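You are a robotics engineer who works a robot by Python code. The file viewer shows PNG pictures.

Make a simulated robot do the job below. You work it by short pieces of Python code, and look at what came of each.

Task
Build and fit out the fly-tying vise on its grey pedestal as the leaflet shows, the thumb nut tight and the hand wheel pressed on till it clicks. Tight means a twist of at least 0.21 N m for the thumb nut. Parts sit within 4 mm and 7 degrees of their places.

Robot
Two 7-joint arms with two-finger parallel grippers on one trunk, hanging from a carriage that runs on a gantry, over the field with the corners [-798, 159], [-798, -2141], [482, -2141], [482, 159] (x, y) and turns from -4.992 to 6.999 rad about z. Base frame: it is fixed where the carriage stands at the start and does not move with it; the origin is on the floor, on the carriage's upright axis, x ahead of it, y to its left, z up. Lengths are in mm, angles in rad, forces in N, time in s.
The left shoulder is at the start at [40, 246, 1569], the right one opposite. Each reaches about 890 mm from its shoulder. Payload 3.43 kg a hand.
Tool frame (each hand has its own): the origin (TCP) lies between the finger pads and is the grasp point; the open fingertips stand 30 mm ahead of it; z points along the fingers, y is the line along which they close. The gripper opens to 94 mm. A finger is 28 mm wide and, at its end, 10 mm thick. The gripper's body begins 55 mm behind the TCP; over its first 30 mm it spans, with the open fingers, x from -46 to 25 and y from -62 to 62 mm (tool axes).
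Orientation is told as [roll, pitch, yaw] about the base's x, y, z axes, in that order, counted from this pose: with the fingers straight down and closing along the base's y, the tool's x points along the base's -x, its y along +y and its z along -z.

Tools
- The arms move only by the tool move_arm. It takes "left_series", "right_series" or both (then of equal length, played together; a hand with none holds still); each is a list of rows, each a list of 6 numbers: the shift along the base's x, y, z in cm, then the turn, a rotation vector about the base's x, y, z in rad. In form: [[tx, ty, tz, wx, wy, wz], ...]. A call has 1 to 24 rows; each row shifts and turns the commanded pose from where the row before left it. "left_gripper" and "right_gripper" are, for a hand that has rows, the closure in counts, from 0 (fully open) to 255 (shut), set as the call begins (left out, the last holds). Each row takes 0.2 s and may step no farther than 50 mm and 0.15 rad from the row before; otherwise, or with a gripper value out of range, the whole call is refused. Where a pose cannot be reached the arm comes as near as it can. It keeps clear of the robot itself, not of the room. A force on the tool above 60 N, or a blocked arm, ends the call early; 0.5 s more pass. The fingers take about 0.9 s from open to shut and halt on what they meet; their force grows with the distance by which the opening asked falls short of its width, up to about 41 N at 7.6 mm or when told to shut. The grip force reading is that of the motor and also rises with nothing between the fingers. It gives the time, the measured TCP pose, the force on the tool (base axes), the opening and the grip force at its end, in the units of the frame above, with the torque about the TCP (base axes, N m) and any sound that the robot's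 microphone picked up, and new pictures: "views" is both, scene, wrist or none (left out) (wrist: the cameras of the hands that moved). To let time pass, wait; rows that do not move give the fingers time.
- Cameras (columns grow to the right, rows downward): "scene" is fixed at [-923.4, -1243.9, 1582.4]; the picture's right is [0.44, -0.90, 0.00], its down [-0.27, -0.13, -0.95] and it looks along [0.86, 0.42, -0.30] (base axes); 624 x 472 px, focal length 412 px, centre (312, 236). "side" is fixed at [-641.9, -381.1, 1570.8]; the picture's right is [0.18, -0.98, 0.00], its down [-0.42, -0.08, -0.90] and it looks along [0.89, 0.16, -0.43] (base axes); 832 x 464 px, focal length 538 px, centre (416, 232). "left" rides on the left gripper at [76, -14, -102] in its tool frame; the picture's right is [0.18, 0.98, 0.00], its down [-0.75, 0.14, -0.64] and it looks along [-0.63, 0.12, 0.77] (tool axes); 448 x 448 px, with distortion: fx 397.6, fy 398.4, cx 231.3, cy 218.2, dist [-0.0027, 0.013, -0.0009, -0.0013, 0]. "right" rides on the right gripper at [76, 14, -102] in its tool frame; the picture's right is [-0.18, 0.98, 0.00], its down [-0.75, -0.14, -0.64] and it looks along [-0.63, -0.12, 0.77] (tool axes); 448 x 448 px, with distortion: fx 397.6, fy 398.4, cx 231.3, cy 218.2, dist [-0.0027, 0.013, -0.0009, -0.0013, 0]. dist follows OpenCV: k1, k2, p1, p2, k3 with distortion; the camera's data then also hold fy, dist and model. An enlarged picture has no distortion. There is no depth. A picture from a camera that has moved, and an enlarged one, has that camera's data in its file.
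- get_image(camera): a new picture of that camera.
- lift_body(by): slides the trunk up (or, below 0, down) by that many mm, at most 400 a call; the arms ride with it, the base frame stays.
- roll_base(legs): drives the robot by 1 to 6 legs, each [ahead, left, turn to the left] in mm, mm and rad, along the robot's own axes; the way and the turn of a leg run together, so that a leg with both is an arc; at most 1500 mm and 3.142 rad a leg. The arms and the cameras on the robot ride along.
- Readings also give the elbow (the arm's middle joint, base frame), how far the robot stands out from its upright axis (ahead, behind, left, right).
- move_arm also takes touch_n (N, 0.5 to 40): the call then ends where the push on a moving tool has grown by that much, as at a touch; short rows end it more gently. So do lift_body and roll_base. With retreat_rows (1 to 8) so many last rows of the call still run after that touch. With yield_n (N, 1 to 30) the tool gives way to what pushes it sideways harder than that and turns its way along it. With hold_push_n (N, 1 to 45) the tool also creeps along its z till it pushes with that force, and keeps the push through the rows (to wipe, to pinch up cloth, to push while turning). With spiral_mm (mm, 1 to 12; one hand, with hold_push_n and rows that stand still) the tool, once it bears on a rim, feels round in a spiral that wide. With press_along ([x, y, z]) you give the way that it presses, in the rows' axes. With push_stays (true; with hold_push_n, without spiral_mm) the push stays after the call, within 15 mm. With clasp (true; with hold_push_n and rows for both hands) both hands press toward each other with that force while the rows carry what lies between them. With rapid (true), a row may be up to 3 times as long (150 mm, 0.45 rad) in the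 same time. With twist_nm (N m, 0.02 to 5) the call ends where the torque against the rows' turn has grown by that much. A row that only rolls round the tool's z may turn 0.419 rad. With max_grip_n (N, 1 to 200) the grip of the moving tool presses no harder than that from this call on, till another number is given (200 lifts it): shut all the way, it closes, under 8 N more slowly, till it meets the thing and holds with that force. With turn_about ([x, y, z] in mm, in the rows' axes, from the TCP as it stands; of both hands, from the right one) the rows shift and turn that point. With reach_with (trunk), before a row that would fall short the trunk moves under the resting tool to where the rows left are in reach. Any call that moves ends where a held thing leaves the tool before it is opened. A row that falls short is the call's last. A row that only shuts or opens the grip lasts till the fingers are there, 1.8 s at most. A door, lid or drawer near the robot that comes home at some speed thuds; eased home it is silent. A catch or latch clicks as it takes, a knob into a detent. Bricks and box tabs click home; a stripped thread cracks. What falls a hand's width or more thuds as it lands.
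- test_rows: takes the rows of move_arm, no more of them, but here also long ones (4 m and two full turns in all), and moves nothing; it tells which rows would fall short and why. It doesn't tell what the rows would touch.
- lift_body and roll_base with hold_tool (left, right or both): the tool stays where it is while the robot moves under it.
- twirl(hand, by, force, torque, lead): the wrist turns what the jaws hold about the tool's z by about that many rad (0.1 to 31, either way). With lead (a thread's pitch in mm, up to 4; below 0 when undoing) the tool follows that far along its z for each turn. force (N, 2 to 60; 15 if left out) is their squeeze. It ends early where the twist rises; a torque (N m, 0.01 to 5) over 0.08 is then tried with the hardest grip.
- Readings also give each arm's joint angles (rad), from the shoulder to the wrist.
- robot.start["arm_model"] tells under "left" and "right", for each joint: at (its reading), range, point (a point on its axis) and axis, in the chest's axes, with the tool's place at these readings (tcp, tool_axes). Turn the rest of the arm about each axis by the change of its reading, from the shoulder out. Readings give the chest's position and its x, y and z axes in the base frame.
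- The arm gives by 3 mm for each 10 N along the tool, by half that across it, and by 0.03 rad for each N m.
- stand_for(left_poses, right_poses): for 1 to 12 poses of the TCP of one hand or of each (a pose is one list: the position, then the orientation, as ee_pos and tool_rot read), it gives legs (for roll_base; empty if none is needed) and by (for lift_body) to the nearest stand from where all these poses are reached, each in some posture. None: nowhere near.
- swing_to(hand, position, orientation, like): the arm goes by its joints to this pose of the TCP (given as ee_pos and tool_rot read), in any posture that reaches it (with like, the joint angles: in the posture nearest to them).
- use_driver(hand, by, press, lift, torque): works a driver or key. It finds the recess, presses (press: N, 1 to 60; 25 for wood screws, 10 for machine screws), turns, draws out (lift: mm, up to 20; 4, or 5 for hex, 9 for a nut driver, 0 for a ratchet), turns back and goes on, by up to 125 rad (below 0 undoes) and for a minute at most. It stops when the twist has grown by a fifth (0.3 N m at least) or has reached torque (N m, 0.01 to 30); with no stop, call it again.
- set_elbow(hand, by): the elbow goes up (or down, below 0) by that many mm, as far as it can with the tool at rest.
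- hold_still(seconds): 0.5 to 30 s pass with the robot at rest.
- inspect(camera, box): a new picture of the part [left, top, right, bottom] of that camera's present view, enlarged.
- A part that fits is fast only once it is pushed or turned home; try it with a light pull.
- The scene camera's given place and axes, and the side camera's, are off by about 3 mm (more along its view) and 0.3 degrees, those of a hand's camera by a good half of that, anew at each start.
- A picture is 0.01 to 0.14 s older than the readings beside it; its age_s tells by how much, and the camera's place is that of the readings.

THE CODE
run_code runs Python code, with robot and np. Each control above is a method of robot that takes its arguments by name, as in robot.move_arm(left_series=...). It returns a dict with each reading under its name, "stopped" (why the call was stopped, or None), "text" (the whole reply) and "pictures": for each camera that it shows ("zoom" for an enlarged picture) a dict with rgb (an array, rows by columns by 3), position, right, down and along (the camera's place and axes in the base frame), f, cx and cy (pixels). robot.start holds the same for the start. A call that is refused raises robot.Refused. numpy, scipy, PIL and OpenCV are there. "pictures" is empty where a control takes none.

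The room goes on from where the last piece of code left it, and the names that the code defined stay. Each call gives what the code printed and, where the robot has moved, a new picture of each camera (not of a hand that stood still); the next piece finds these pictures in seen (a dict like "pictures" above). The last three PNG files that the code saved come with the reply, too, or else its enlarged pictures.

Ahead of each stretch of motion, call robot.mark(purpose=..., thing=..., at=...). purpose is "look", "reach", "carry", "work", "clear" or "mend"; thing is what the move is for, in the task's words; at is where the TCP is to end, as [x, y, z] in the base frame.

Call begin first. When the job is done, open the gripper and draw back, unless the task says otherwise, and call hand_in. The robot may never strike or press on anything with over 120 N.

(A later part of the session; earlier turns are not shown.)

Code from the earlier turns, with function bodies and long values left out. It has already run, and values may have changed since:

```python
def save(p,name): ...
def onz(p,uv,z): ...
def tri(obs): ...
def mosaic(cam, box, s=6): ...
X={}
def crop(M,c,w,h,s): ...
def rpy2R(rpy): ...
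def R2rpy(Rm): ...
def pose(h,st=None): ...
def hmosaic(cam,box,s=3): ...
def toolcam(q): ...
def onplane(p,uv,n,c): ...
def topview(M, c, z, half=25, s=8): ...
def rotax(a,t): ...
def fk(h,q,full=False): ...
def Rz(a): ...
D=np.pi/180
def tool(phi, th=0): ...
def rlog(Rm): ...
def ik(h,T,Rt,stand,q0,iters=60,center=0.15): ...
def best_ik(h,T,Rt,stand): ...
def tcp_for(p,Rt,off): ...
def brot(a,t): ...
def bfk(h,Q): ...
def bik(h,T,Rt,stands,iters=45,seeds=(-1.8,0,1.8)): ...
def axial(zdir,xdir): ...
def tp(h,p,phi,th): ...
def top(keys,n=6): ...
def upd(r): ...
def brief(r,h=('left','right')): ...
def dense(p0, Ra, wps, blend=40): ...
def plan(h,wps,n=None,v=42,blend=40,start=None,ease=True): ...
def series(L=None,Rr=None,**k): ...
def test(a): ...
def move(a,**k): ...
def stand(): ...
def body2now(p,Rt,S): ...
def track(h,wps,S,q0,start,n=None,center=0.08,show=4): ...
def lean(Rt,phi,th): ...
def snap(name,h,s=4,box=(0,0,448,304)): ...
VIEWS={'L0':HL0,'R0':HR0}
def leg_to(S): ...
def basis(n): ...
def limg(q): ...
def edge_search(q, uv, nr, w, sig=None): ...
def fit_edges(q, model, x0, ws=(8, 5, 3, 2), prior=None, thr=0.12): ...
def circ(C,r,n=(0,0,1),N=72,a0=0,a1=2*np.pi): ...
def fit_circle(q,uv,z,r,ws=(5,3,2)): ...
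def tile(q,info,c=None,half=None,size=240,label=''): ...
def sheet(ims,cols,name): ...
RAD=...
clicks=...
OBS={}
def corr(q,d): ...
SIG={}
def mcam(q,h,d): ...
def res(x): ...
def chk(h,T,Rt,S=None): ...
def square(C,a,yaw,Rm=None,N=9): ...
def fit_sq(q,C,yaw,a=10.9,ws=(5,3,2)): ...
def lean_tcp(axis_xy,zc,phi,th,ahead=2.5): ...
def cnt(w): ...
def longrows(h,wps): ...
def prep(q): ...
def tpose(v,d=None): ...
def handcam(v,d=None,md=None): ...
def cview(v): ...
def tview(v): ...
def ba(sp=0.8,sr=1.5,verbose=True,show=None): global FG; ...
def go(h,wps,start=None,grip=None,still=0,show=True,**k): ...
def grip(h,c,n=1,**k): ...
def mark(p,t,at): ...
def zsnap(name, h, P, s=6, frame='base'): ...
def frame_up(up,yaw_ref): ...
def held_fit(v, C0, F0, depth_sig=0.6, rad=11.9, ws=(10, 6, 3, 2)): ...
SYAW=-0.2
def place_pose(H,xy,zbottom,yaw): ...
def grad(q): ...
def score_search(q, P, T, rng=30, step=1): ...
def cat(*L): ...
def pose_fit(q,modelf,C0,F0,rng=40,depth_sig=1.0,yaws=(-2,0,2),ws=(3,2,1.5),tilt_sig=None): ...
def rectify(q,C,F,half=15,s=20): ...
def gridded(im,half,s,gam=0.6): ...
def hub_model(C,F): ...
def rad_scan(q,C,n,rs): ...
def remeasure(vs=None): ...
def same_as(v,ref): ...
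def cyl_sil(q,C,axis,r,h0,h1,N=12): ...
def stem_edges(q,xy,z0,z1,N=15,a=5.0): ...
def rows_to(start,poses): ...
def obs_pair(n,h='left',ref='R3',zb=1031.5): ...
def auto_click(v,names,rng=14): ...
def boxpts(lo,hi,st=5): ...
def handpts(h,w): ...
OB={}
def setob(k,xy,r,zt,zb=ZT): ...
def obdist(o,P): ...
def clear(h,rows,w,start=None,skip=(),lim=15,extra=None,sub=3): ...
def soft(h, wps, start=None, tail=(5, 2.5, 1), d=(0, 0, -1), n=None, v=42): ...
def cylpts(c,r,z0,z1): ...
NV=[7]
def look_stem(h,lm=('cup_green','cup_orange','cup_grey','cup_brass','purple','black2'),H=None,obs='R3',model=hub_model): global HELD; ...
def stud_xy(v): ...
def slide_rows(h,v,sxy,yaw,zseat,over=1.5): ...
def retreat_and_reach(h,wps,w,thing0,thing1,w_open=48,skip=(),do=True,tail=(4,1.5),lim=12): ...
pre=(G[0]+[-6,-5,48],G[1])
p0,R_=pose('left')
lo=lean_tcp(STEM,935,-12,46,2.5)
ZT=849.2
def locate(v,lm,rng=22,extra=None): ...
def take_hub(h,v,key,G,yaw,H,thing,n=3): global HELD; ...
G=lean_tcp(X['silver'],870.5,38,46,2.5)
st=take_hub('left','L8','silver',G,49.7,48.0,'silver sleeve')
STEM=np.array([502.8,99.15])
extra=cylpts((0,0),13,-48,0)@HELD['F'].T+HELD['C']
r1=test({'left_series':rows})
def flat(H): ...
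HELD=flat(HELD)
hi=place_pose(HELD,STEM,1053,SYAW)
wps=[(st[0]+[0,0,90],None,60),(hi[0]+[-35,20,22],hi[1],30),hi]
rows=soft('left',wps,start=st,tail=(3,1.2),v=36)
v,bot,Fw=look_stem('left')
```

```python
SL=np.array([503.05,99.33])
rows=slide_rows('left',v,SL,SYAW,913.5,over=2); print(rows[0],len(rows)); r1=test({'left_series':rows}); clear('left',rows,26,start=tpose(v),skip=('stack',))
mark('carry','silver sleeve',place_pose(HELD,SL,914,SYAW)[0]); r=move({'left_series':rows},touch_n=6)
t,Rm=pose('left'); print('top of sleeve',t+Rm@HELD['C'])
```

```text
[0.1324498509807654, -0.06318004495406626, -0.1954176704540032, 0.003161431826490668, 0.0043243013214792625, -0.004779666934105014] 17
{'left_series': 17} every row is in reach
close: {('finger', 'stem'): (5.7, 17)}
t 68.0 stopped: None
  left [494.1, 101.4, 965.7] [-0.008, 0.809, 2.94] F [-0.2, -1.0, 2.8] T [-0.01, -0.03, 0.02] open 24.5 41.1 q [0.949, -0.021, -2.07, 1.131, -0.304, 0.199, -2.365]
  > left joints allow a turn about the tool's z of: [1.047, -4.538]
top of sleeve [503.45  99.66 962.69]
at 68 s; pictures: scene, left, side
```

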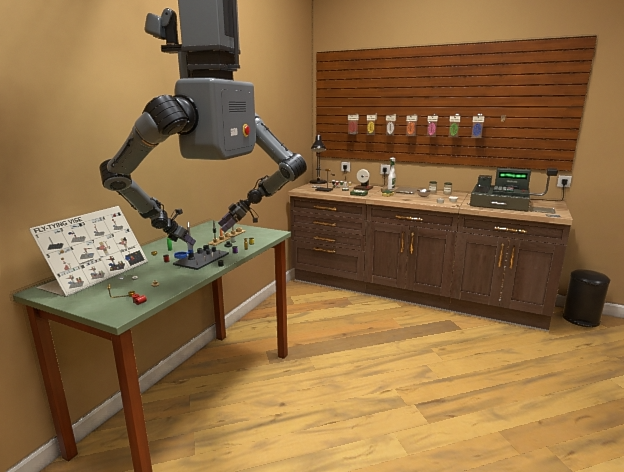

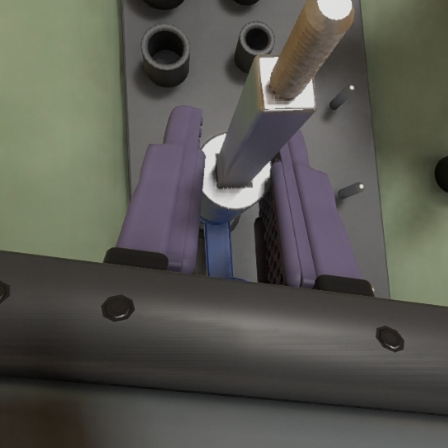

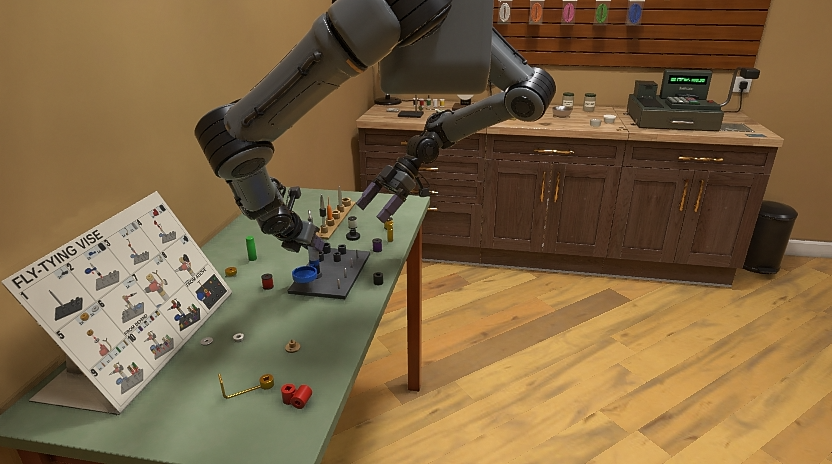

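```python
setob('stack',STEM,13,962)
OB['rod']=('c',np.array([98,64.5,851.5]),np.array([57,114.6,851.5]),2.5); setob('crtip',[57,114.6],14,901)
G=lean_tcp(X['crhub'],ZT+2.8,88,35,1.0); pre=(G[0]+[0,-6,48],G[1])
p0,R_=pose('left')
wps=[(p0-65*R_[:,2],None,30),pre]
hi=lean_tcp(STEM,1056,49,35,1); lo=lean_tcp(STEM,965,49,35,1)
r1=test(longrows('left',wps+[G,(G[0]+[0,0,70],None),hi,lo]))
if 'every row' in r1['text']:
    retreat_and_reach('left',wps,48,'silver sleeve','bobbin cradle')
    snap('L10','left'); save(VIEWS['L10'],'a.png')
```

```text
{'left_series': 6} every row is in reach
{'left_series': 19} every row is in reach
close: {('finger', 'stack'): (10.4, 1)}
t 68.8 stopped: None
  left [493.9, 100.5, 963.9] [0.002, 0.802, 2.947] F [-0.6, 0.5, 0.5] T [-0.04, 0.02, -0.02] open 48.4 0.1 q [0.948, -0.028, -2.072, 1.122, -0.311, 0.202, -2.361]
  > left joints allow a turn about the tool's z of: [1.047, -4.538]
t 73.1 stopped: None
  left [105.8, 43.4, 931.8] [0.005, 0.604, -1.604] F [0.3, -0.7, 0.6] T [0.01, 0.0, -0.02] open 48.4 0.1 q [0.546, 0.859, -1.937, 1.777, 0.503, -0.785, -1.881]
  > left joints allow a turn about the tool's z of: [1.571, -6.283]
at 73 s; pictures: scene, left, side, a.png
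```

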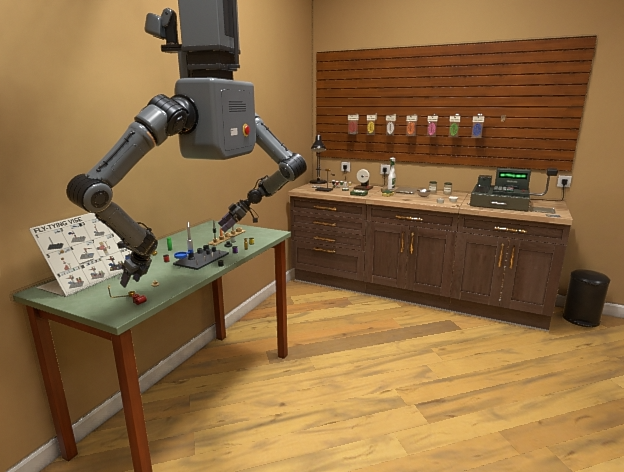

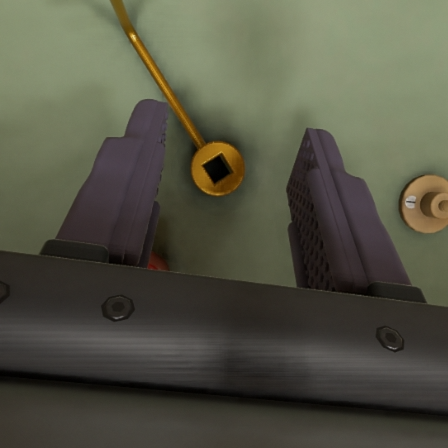

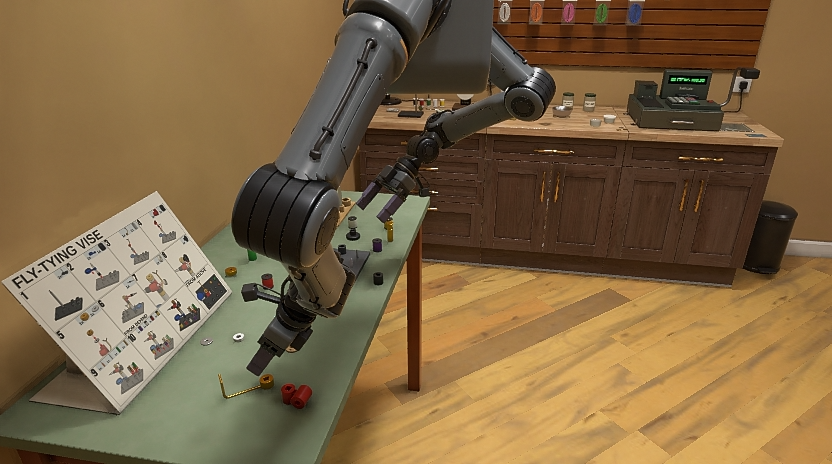

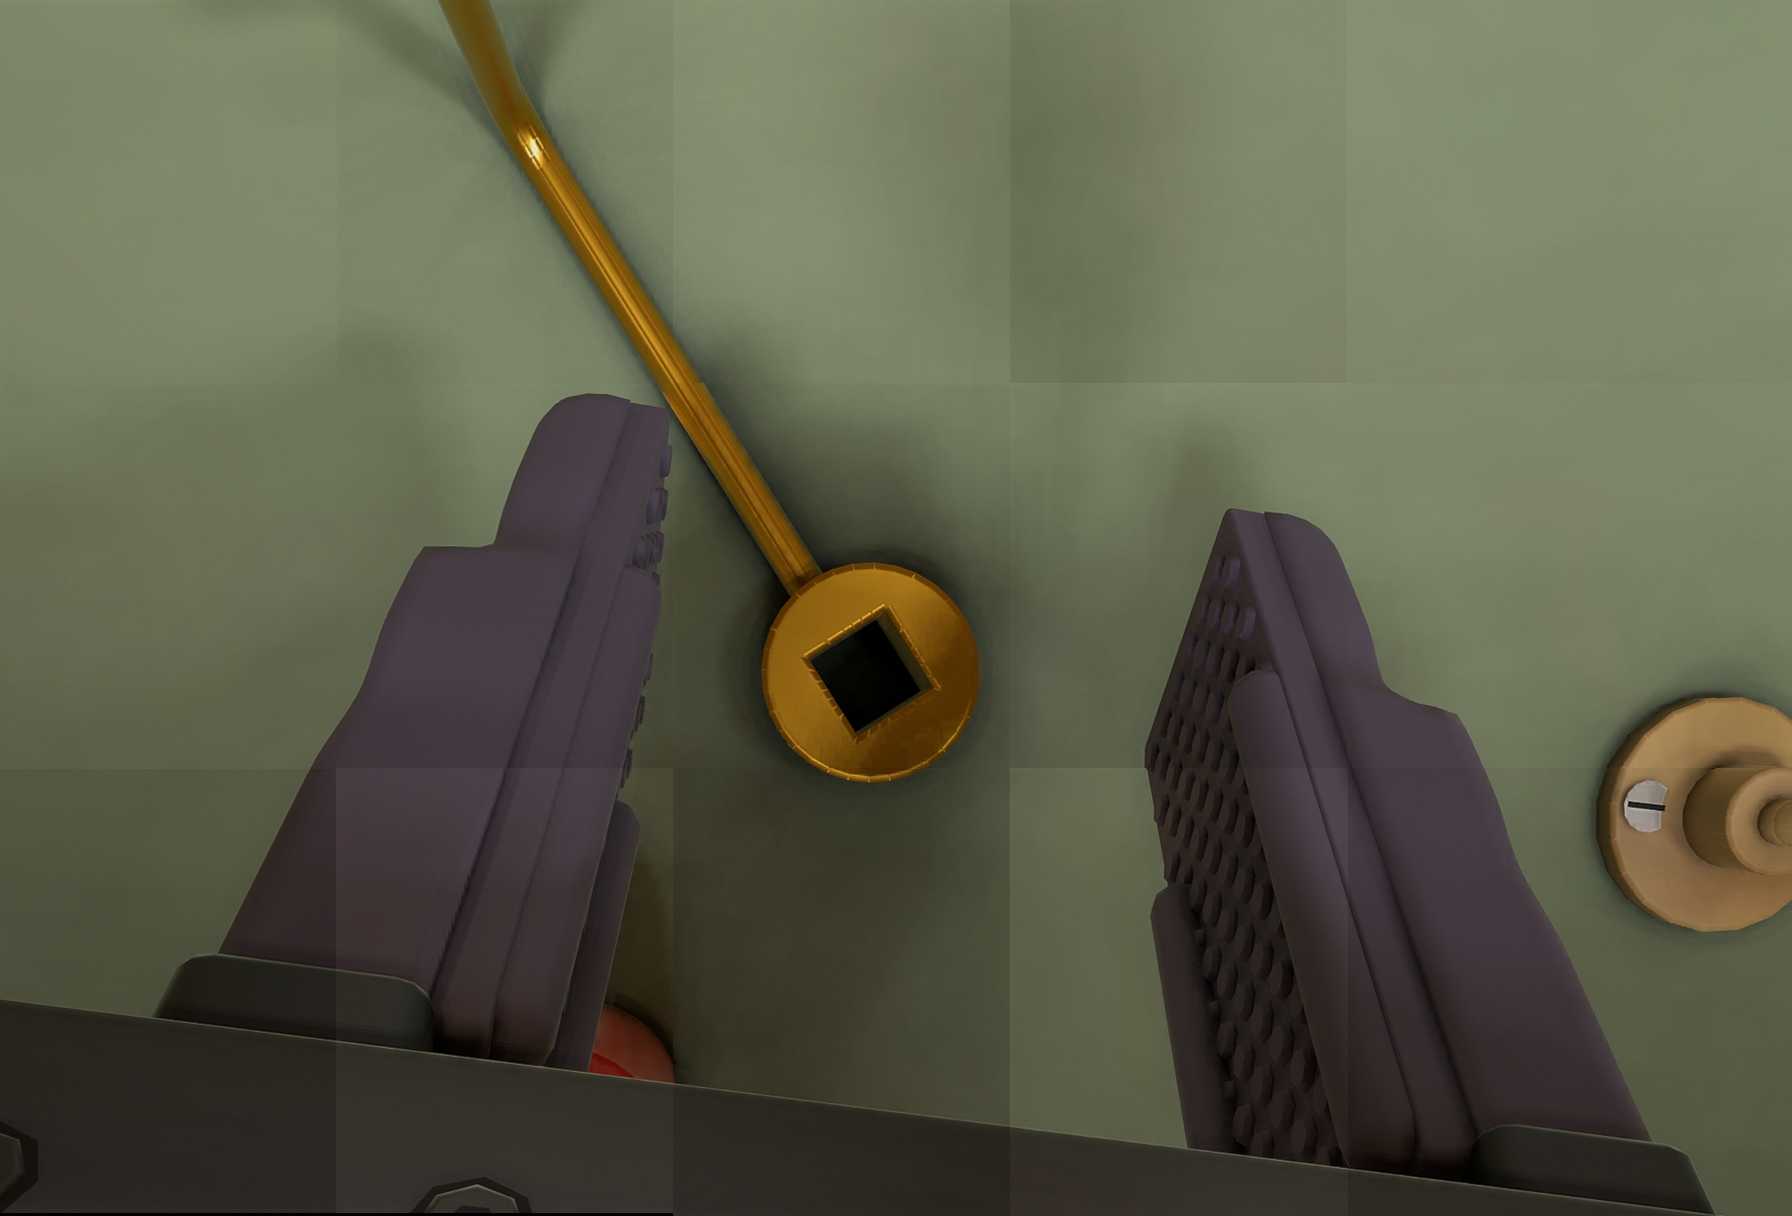

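```python
locate('L10',['crhub']); print(X['crhub'])
G=lean_tcp(X['crhub'],ZT+2.8,88,35,1.0)
st=take_hub('left','L10','crhub',G,129.0,16.0,'bobbin cradle')
OB.pop('rod'); OB.pop('crtip')
HELD=flat(HELD); hi=place_pose(HELD,SL,1053,90+SYAW); print(hi[0],R2rpy(hi[1]))
wps=[(st[0]+[0,0,100],None,70),(hi[0]+[-45,0,24],hi[1],30),hi]
extra=np.vstack([cylpts((0,0),13,-16,0),np.linspace([13,0,-14],[78,0,-14],12),np.linspace([78,0,-14],[78,0,36],8)])@HELD['F'].T+HELD['C']
rows=soft('left',wps,start=st,tail=(3,1.2),v=40); r1=test({'left_series':rows}); clear('left',rows,26,start=st,extra=extra)
```

```text
mounts [-1.04 -0.08  1.15  0.54 -2.7  -1.29] [-0.26  1.86  0.03  0.32 -1.31 -1.42] [13.83  0.87 29.92]
L10 [-0.25  0.36 -0.01  0.08  0.06  0.01] rms 0.03 {}
landmarks ['crhub'] tool [105.88  43.98 931.43]
[105.41  54.32 865.43]
{'left_series': 5} every row is in reach
close: {('finger', 'table'): (2.0, 5)}
t 74.3 stopped: None
  left [103.4, 49.4, 883.7] [-0.002, 0.614, -1.608] F [0.0, 0.5, -0.4] T [0.01, 0.0, -0.01] open 48.4 0.1 q [0.499, 0.763, -1.925, 1.578, 0.494, -0.703, -1.829]
  > left joints allow a turn about the tool's z of: [1.571, -6.283]
t 75.5 stopped: None
  left [103.5, 49.3, 883.7] [0.0, 0.614, -1.608] F [-0.4, -0.1, 1.0] T [-0.01, -0.03, 0.02] open 24.4 40.7 q [0.499, 0.763, -1.927, 1.578, 0.496, -0.703, -1.829]
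  > left joints allow a turn about the tool's z of: [1.571, -6.283]
[-5.96 -0.08 18.15] [ 1.61  1.33 -0.44] [-0.   -0.   -0.85] 0.6521739130434783
[ 499.5    95.03 1087.27] [ 0.    0.61 -2.28]
{'left_series': 17} every row is in reach
close: {('finger', 'table'): (6.9, 1), ('held', 'table'): (5.3, 1), ('held', 'stem'): (6.7, 17), ('finger', 'stem'): (8.1, 17)}
at 76 s; pictures: scene, left, side, b.png
```

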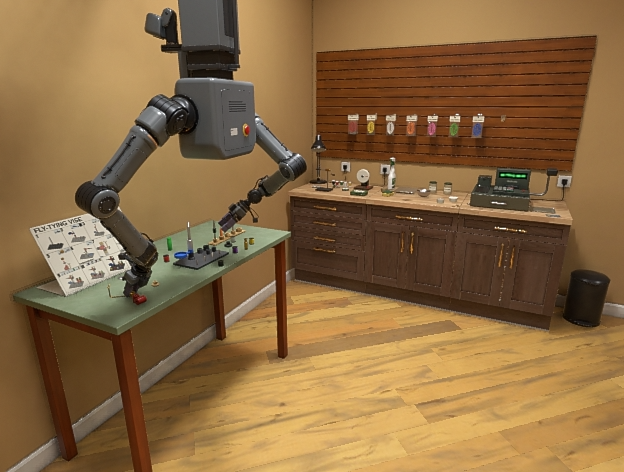

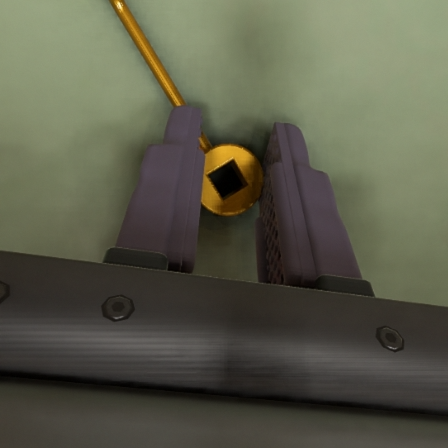

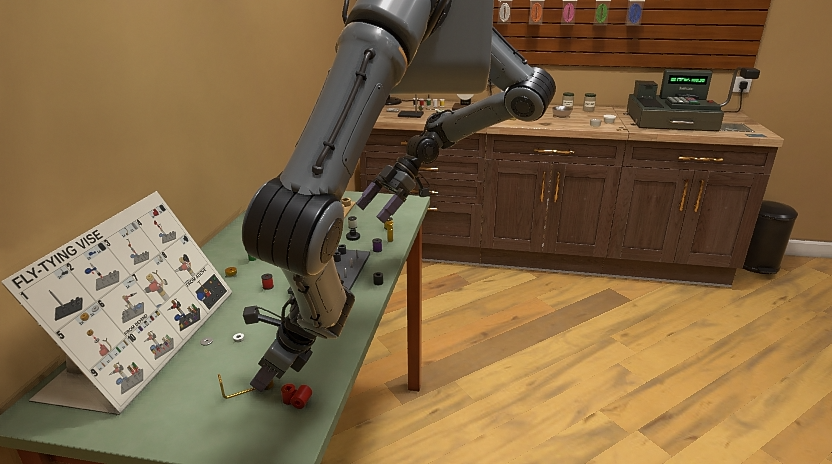

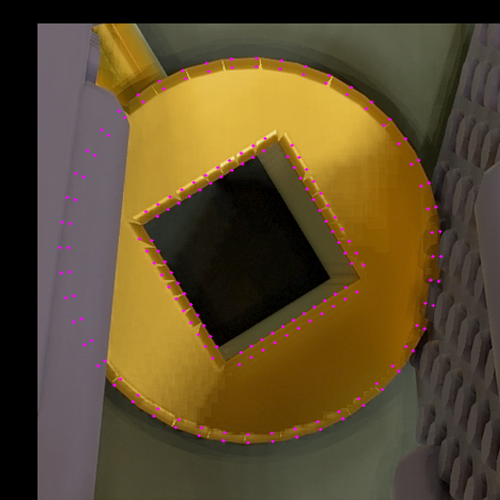

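```python
mark('carry','bobbin cradle',hi[0]); move({'left_series':rows})
NV[0]=11
v,bot,Fw=look_stem('left',lm=('cup_green','cup_orange','cup_grey','cup_brass','purple','black2','redspool'))
s=stud_xy(v)
```

```text
t 79.2 stopped: None
  left [501.9, 94.2, 1087.9] [0.0, 0.613, -2.276] F [-0.2, 0.2, 0.2] T [-0.02, -0.02, 0.01] open 24.4 40.8 q [0.553, 0.105, -1.501, 1.724, -0.363, -1.15, -2.0]
  > left joints allow a turn about the tool's z of: [2.443, -2.618]
mounts [-1.05  0.02  1.15  1.02 -2.64 -1.01] [-0.27  1.86  0.03  0.36 -1.24 -1.37] [13.83  0.86 29.92]
L11 [-0.19  0.32 -0.5   0.26  0.82  0.28] rms 0.4 {}
landmarks ['cup_green', 'cup_orange', 'cup_grey', 'cup_brass', 'redspool']
in hand [-6.14 -0.07 18.4 ] [-0.01 -0.01 -0.31] [ 0.    0.   -0.08] 0.8
bottom [ 506.02   99.27 1052.65] tilt deg [0.05 0.05] yaw 89.75014867471111
stud [ 502.99   99.19 1048.65] 1.99 0.8333333333333334
at 79 s; pictures: scene, left, side, a.png
```

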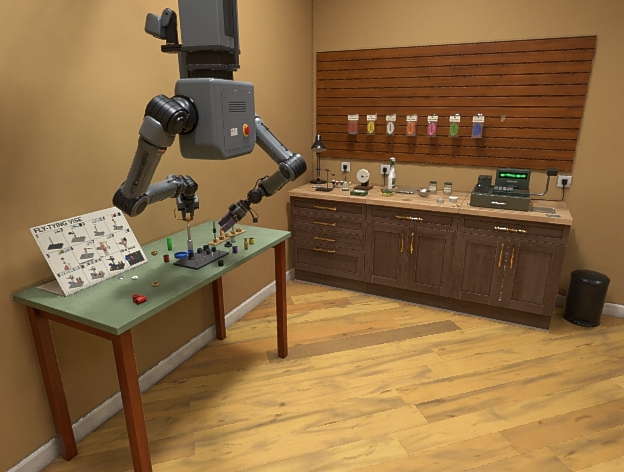

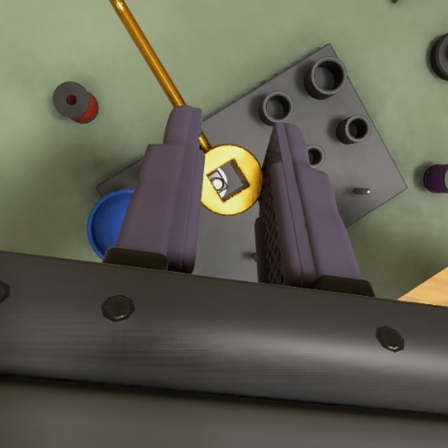

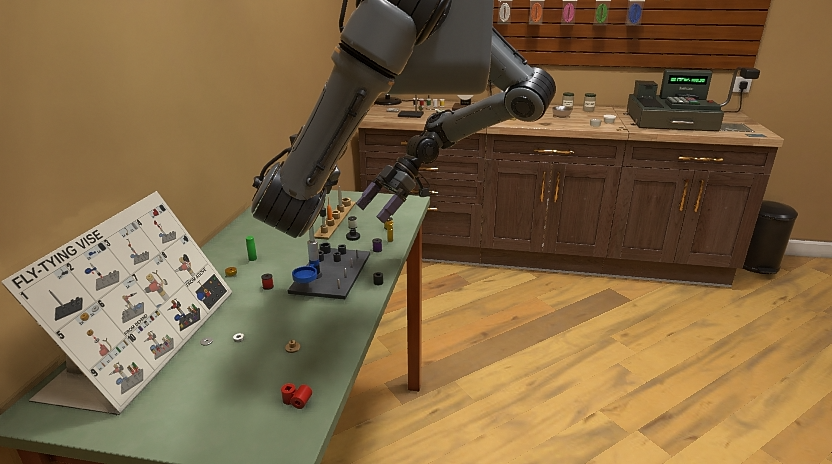

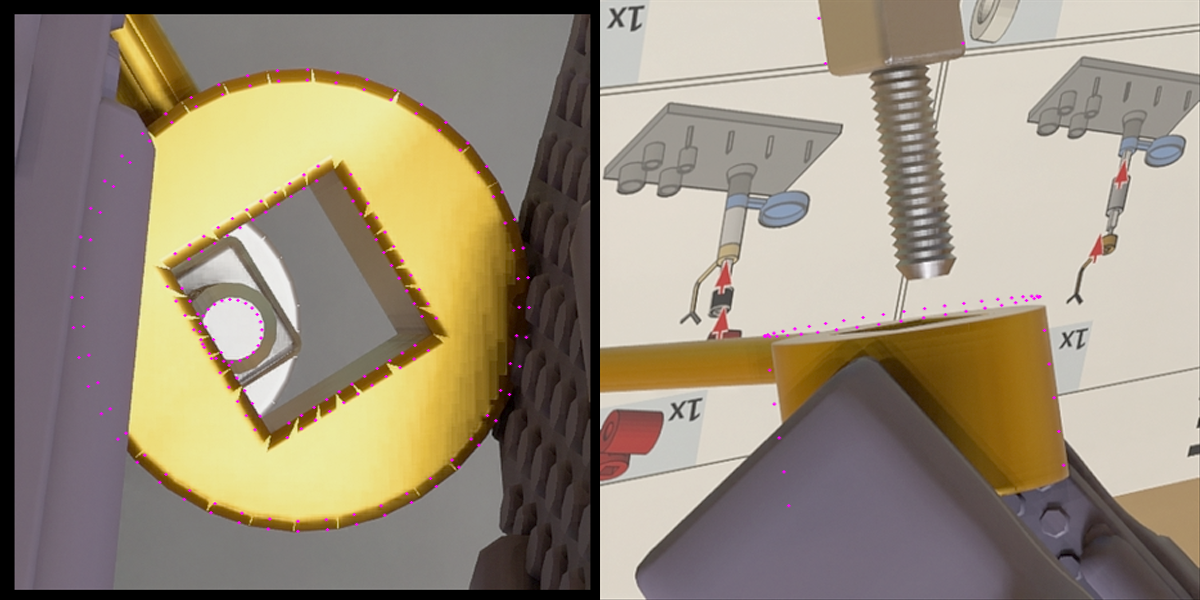

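```python
rows=slide_rows('left',v,s,90+SYAW,961.0,over=2); print(rows[0],len(rows)); r1=test({'left_series':rows}); clear('left',rows,26,start=tpose(v),skip=('stack',))
mark('carry','bobbin cradle',place_pose(HELD,s,962,90+SYAW)[0]); r=move({'left_series':rows},touch_n=6)
t,Rm=pose('left'); print('top of hub',t+Rm@HELD['C'])
```

```text
[-0.3055681086011305, -0.011725930054454636, -0.200666712220891, 0.0008437280321307287, -0.0008609423013445568, 0.0008704329044174409] 14
{'left_series': 14} every row is in reach
close: {('finger', 'stem'): (5.7, 14), ('body', 'stem'): (10.1, 14)}
t 84.4 stopped: stopped in row 14 (left hand): the force on the tool changed by as much as was asked; the commanded pose now lies on the row's line, as far along as the tool got
  left [498.7, 94.5, 997.3] [0.003, 0.621, -2.273] F [1.4, 0.4, 0.3] T [0.05, -0.03, 0.0] open 24.4 41.5 q [0.595, 0.08, -1.724, 1.485, -0.106, -0.929, -2.037]
  > left joints allow a turn about the tool's z of: [2.269, -2.443]
  > stopped in row 14 (left hand): the force on the tool changed by as much as was asked; the commanded pose now lies on the row's line, as far along as the tool got
top of hub [502.38  98.87 978.77]
at 84 s; pictures: scene, left, side
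```

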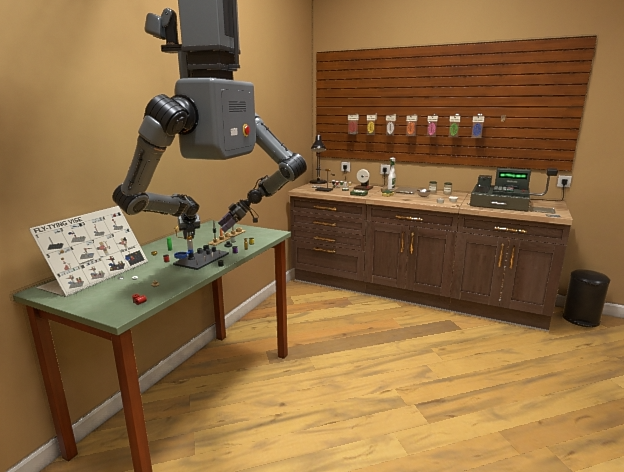

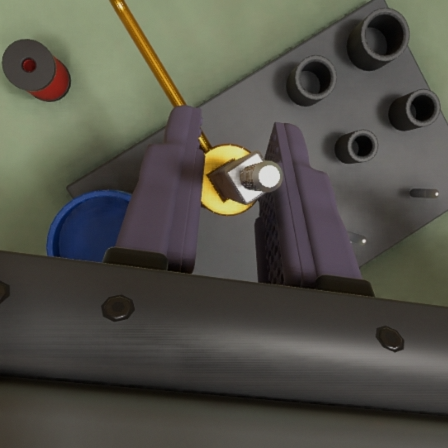

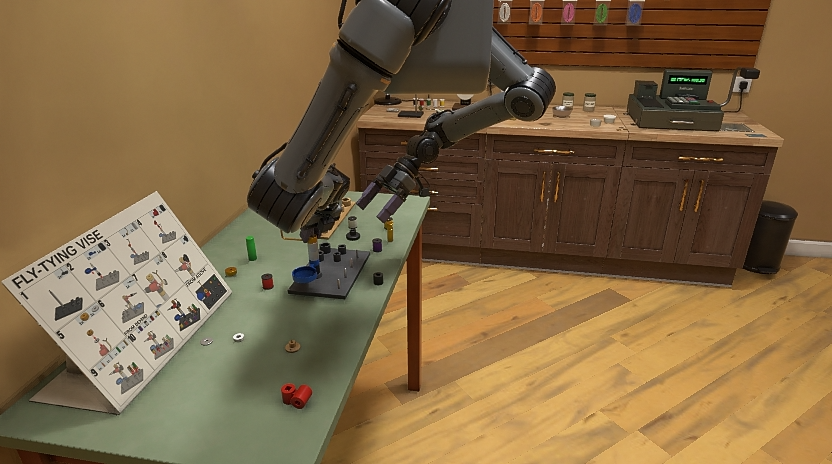

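```python
setob('stack',STEM,13,979); OB['rod']=('c',np.r_[STEM+[0,13],965],np.r_[STEM+[0,80],965],2.5); setob('fork',STEM+[0,78],14,1015,962)
def pt_tcp(P,Rt,off): return np.array(P,float)-Rt@np.array(off,float),Rt
GL=lean_tcp(X['redhub'],ZT+5,85,35,1.0); preL=(GL[0]+[0,-4,52],GL[1])
GR=pt_tcp([*X['black2'][:2],ZT+5.5],tool(-45,-20),[7,0,30]); preR=(GR[0]+[8,-8,50],GR[1])
p0,R_=pose('left'); wl=[(p0-85*R_[:,2],None,40),preL]
hi=lean_tcp(STEM,1058,90,35,1); lo=lean_tcp(STEM,1009,90,35,1)
r1=test(longrows('left',wl+[GL,(GL[0]+[0,0,70],None),hi,lo]))
hiR=pt_tcp([*STEM,1058.5],tool(-51.5,-20),[7,0,30]); loR=(hiR[0]-[0,0,75],hiR[1])
r2=test(longrows('right',[preR,GR,(GR[0]+[0,0,70],None)]))
rl=soft('left',wl,tail=(4,1.5)); rr=soft('right',[preR],tail=(4,1.5),n=len(rl)-2)
a={'left_series':rl,'right_series':rr}; r3=test(a); clear('left',rl,48); clear('right',rr,60)
print(chk('right',*hiR),chk('right',*loR))
```

```text
{'left_series': 6} every row is in reach
{'right_series': 3} every row is in reach
{'left_series': 16, 'right_series': 16} every row is in reach
close: {('finger', 'stack'): (10.9, 1)}
close: {}
(0.26, array([-0.13,  0.77, -0.43,  2.26, -1.19, -1.  ,  1.48])) (0.45, array([-0.44,  0.43, -0.19,  2.06, -0.71, -1.05,  0.6 ]))
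at 84 s; pictures: scene, side
```

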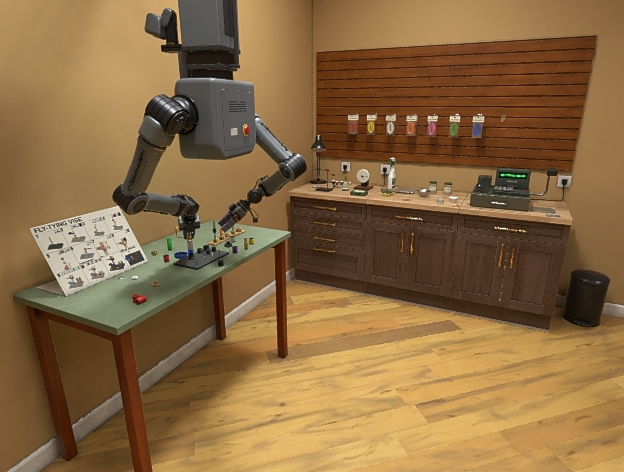

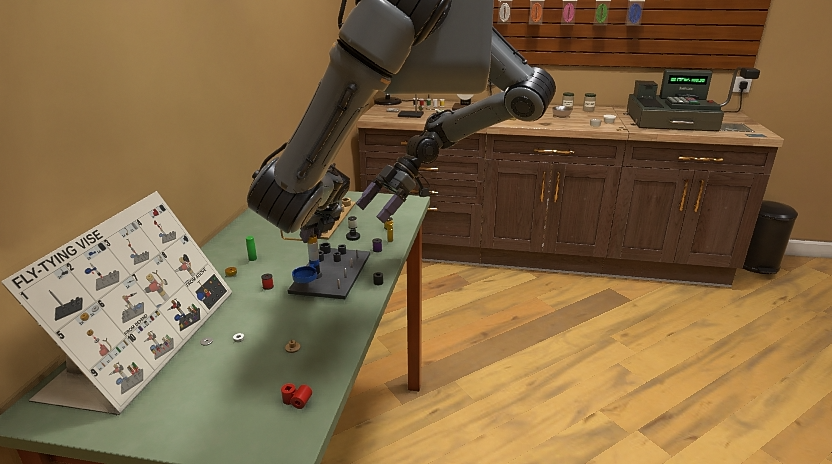

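```python
mark('clear','bobbin cradle',wl[0][0]); grip('left',cnt(48))
snap('Rs','right',4,(60,0,340,270)); save(VIEWS['Rs'],'c.png')
mark('reach','second black spacer',preR[0]); move(a,right_gripper=cnt(48))
snap('L12','left'); save(VIEWS['L12'],'a.png'); snap('R12','right'); save(VIEWS['R12'],'b.png')
```

```text
t 85.3 stopped: None
  left [496.8, 94.8, 997.2] [0.0, 0.611, -2.277] F [0.2, -0.5, -0.1] T [0.05, 0.01, 0.0] open 47.6 0.1 q [0.592, 0.079, -1.717, 1.485, -0.119, -0.935, -2.035]
  > left joints allow a turn about the tool's z of: [2.269, -2.443]
t 88.8 stopped: None
  left [71.6, -14.9, 939.6] [0.0, 0.605, -1.655] F [-0.6, -0.4, 0.0] T [0.01, 0.01, 0.05] open 47.6 0.2 q [0.592, 0.955, -2.152, 1.847, 0.693, -0.705, -1.963]
  right [528.2, -75.1, 936.7] [0.0, -0.349, 2.356] F [-0.3, -0.3, -0.2] T [-0.01, -0.04, -0.02] open 47.5 0.1 q [-0.953, -0.157, 0.129, 1.988, -0.377, -0.75, -0.538]
  > left joints allow a turn about the tool's z of: [1.222, -6.283]
  > right joints allow a turn about the tool's z of: [0.0, -3.491]
at 89 s; pictures: scene, right, left, side, c.png, a.png, b.png
```

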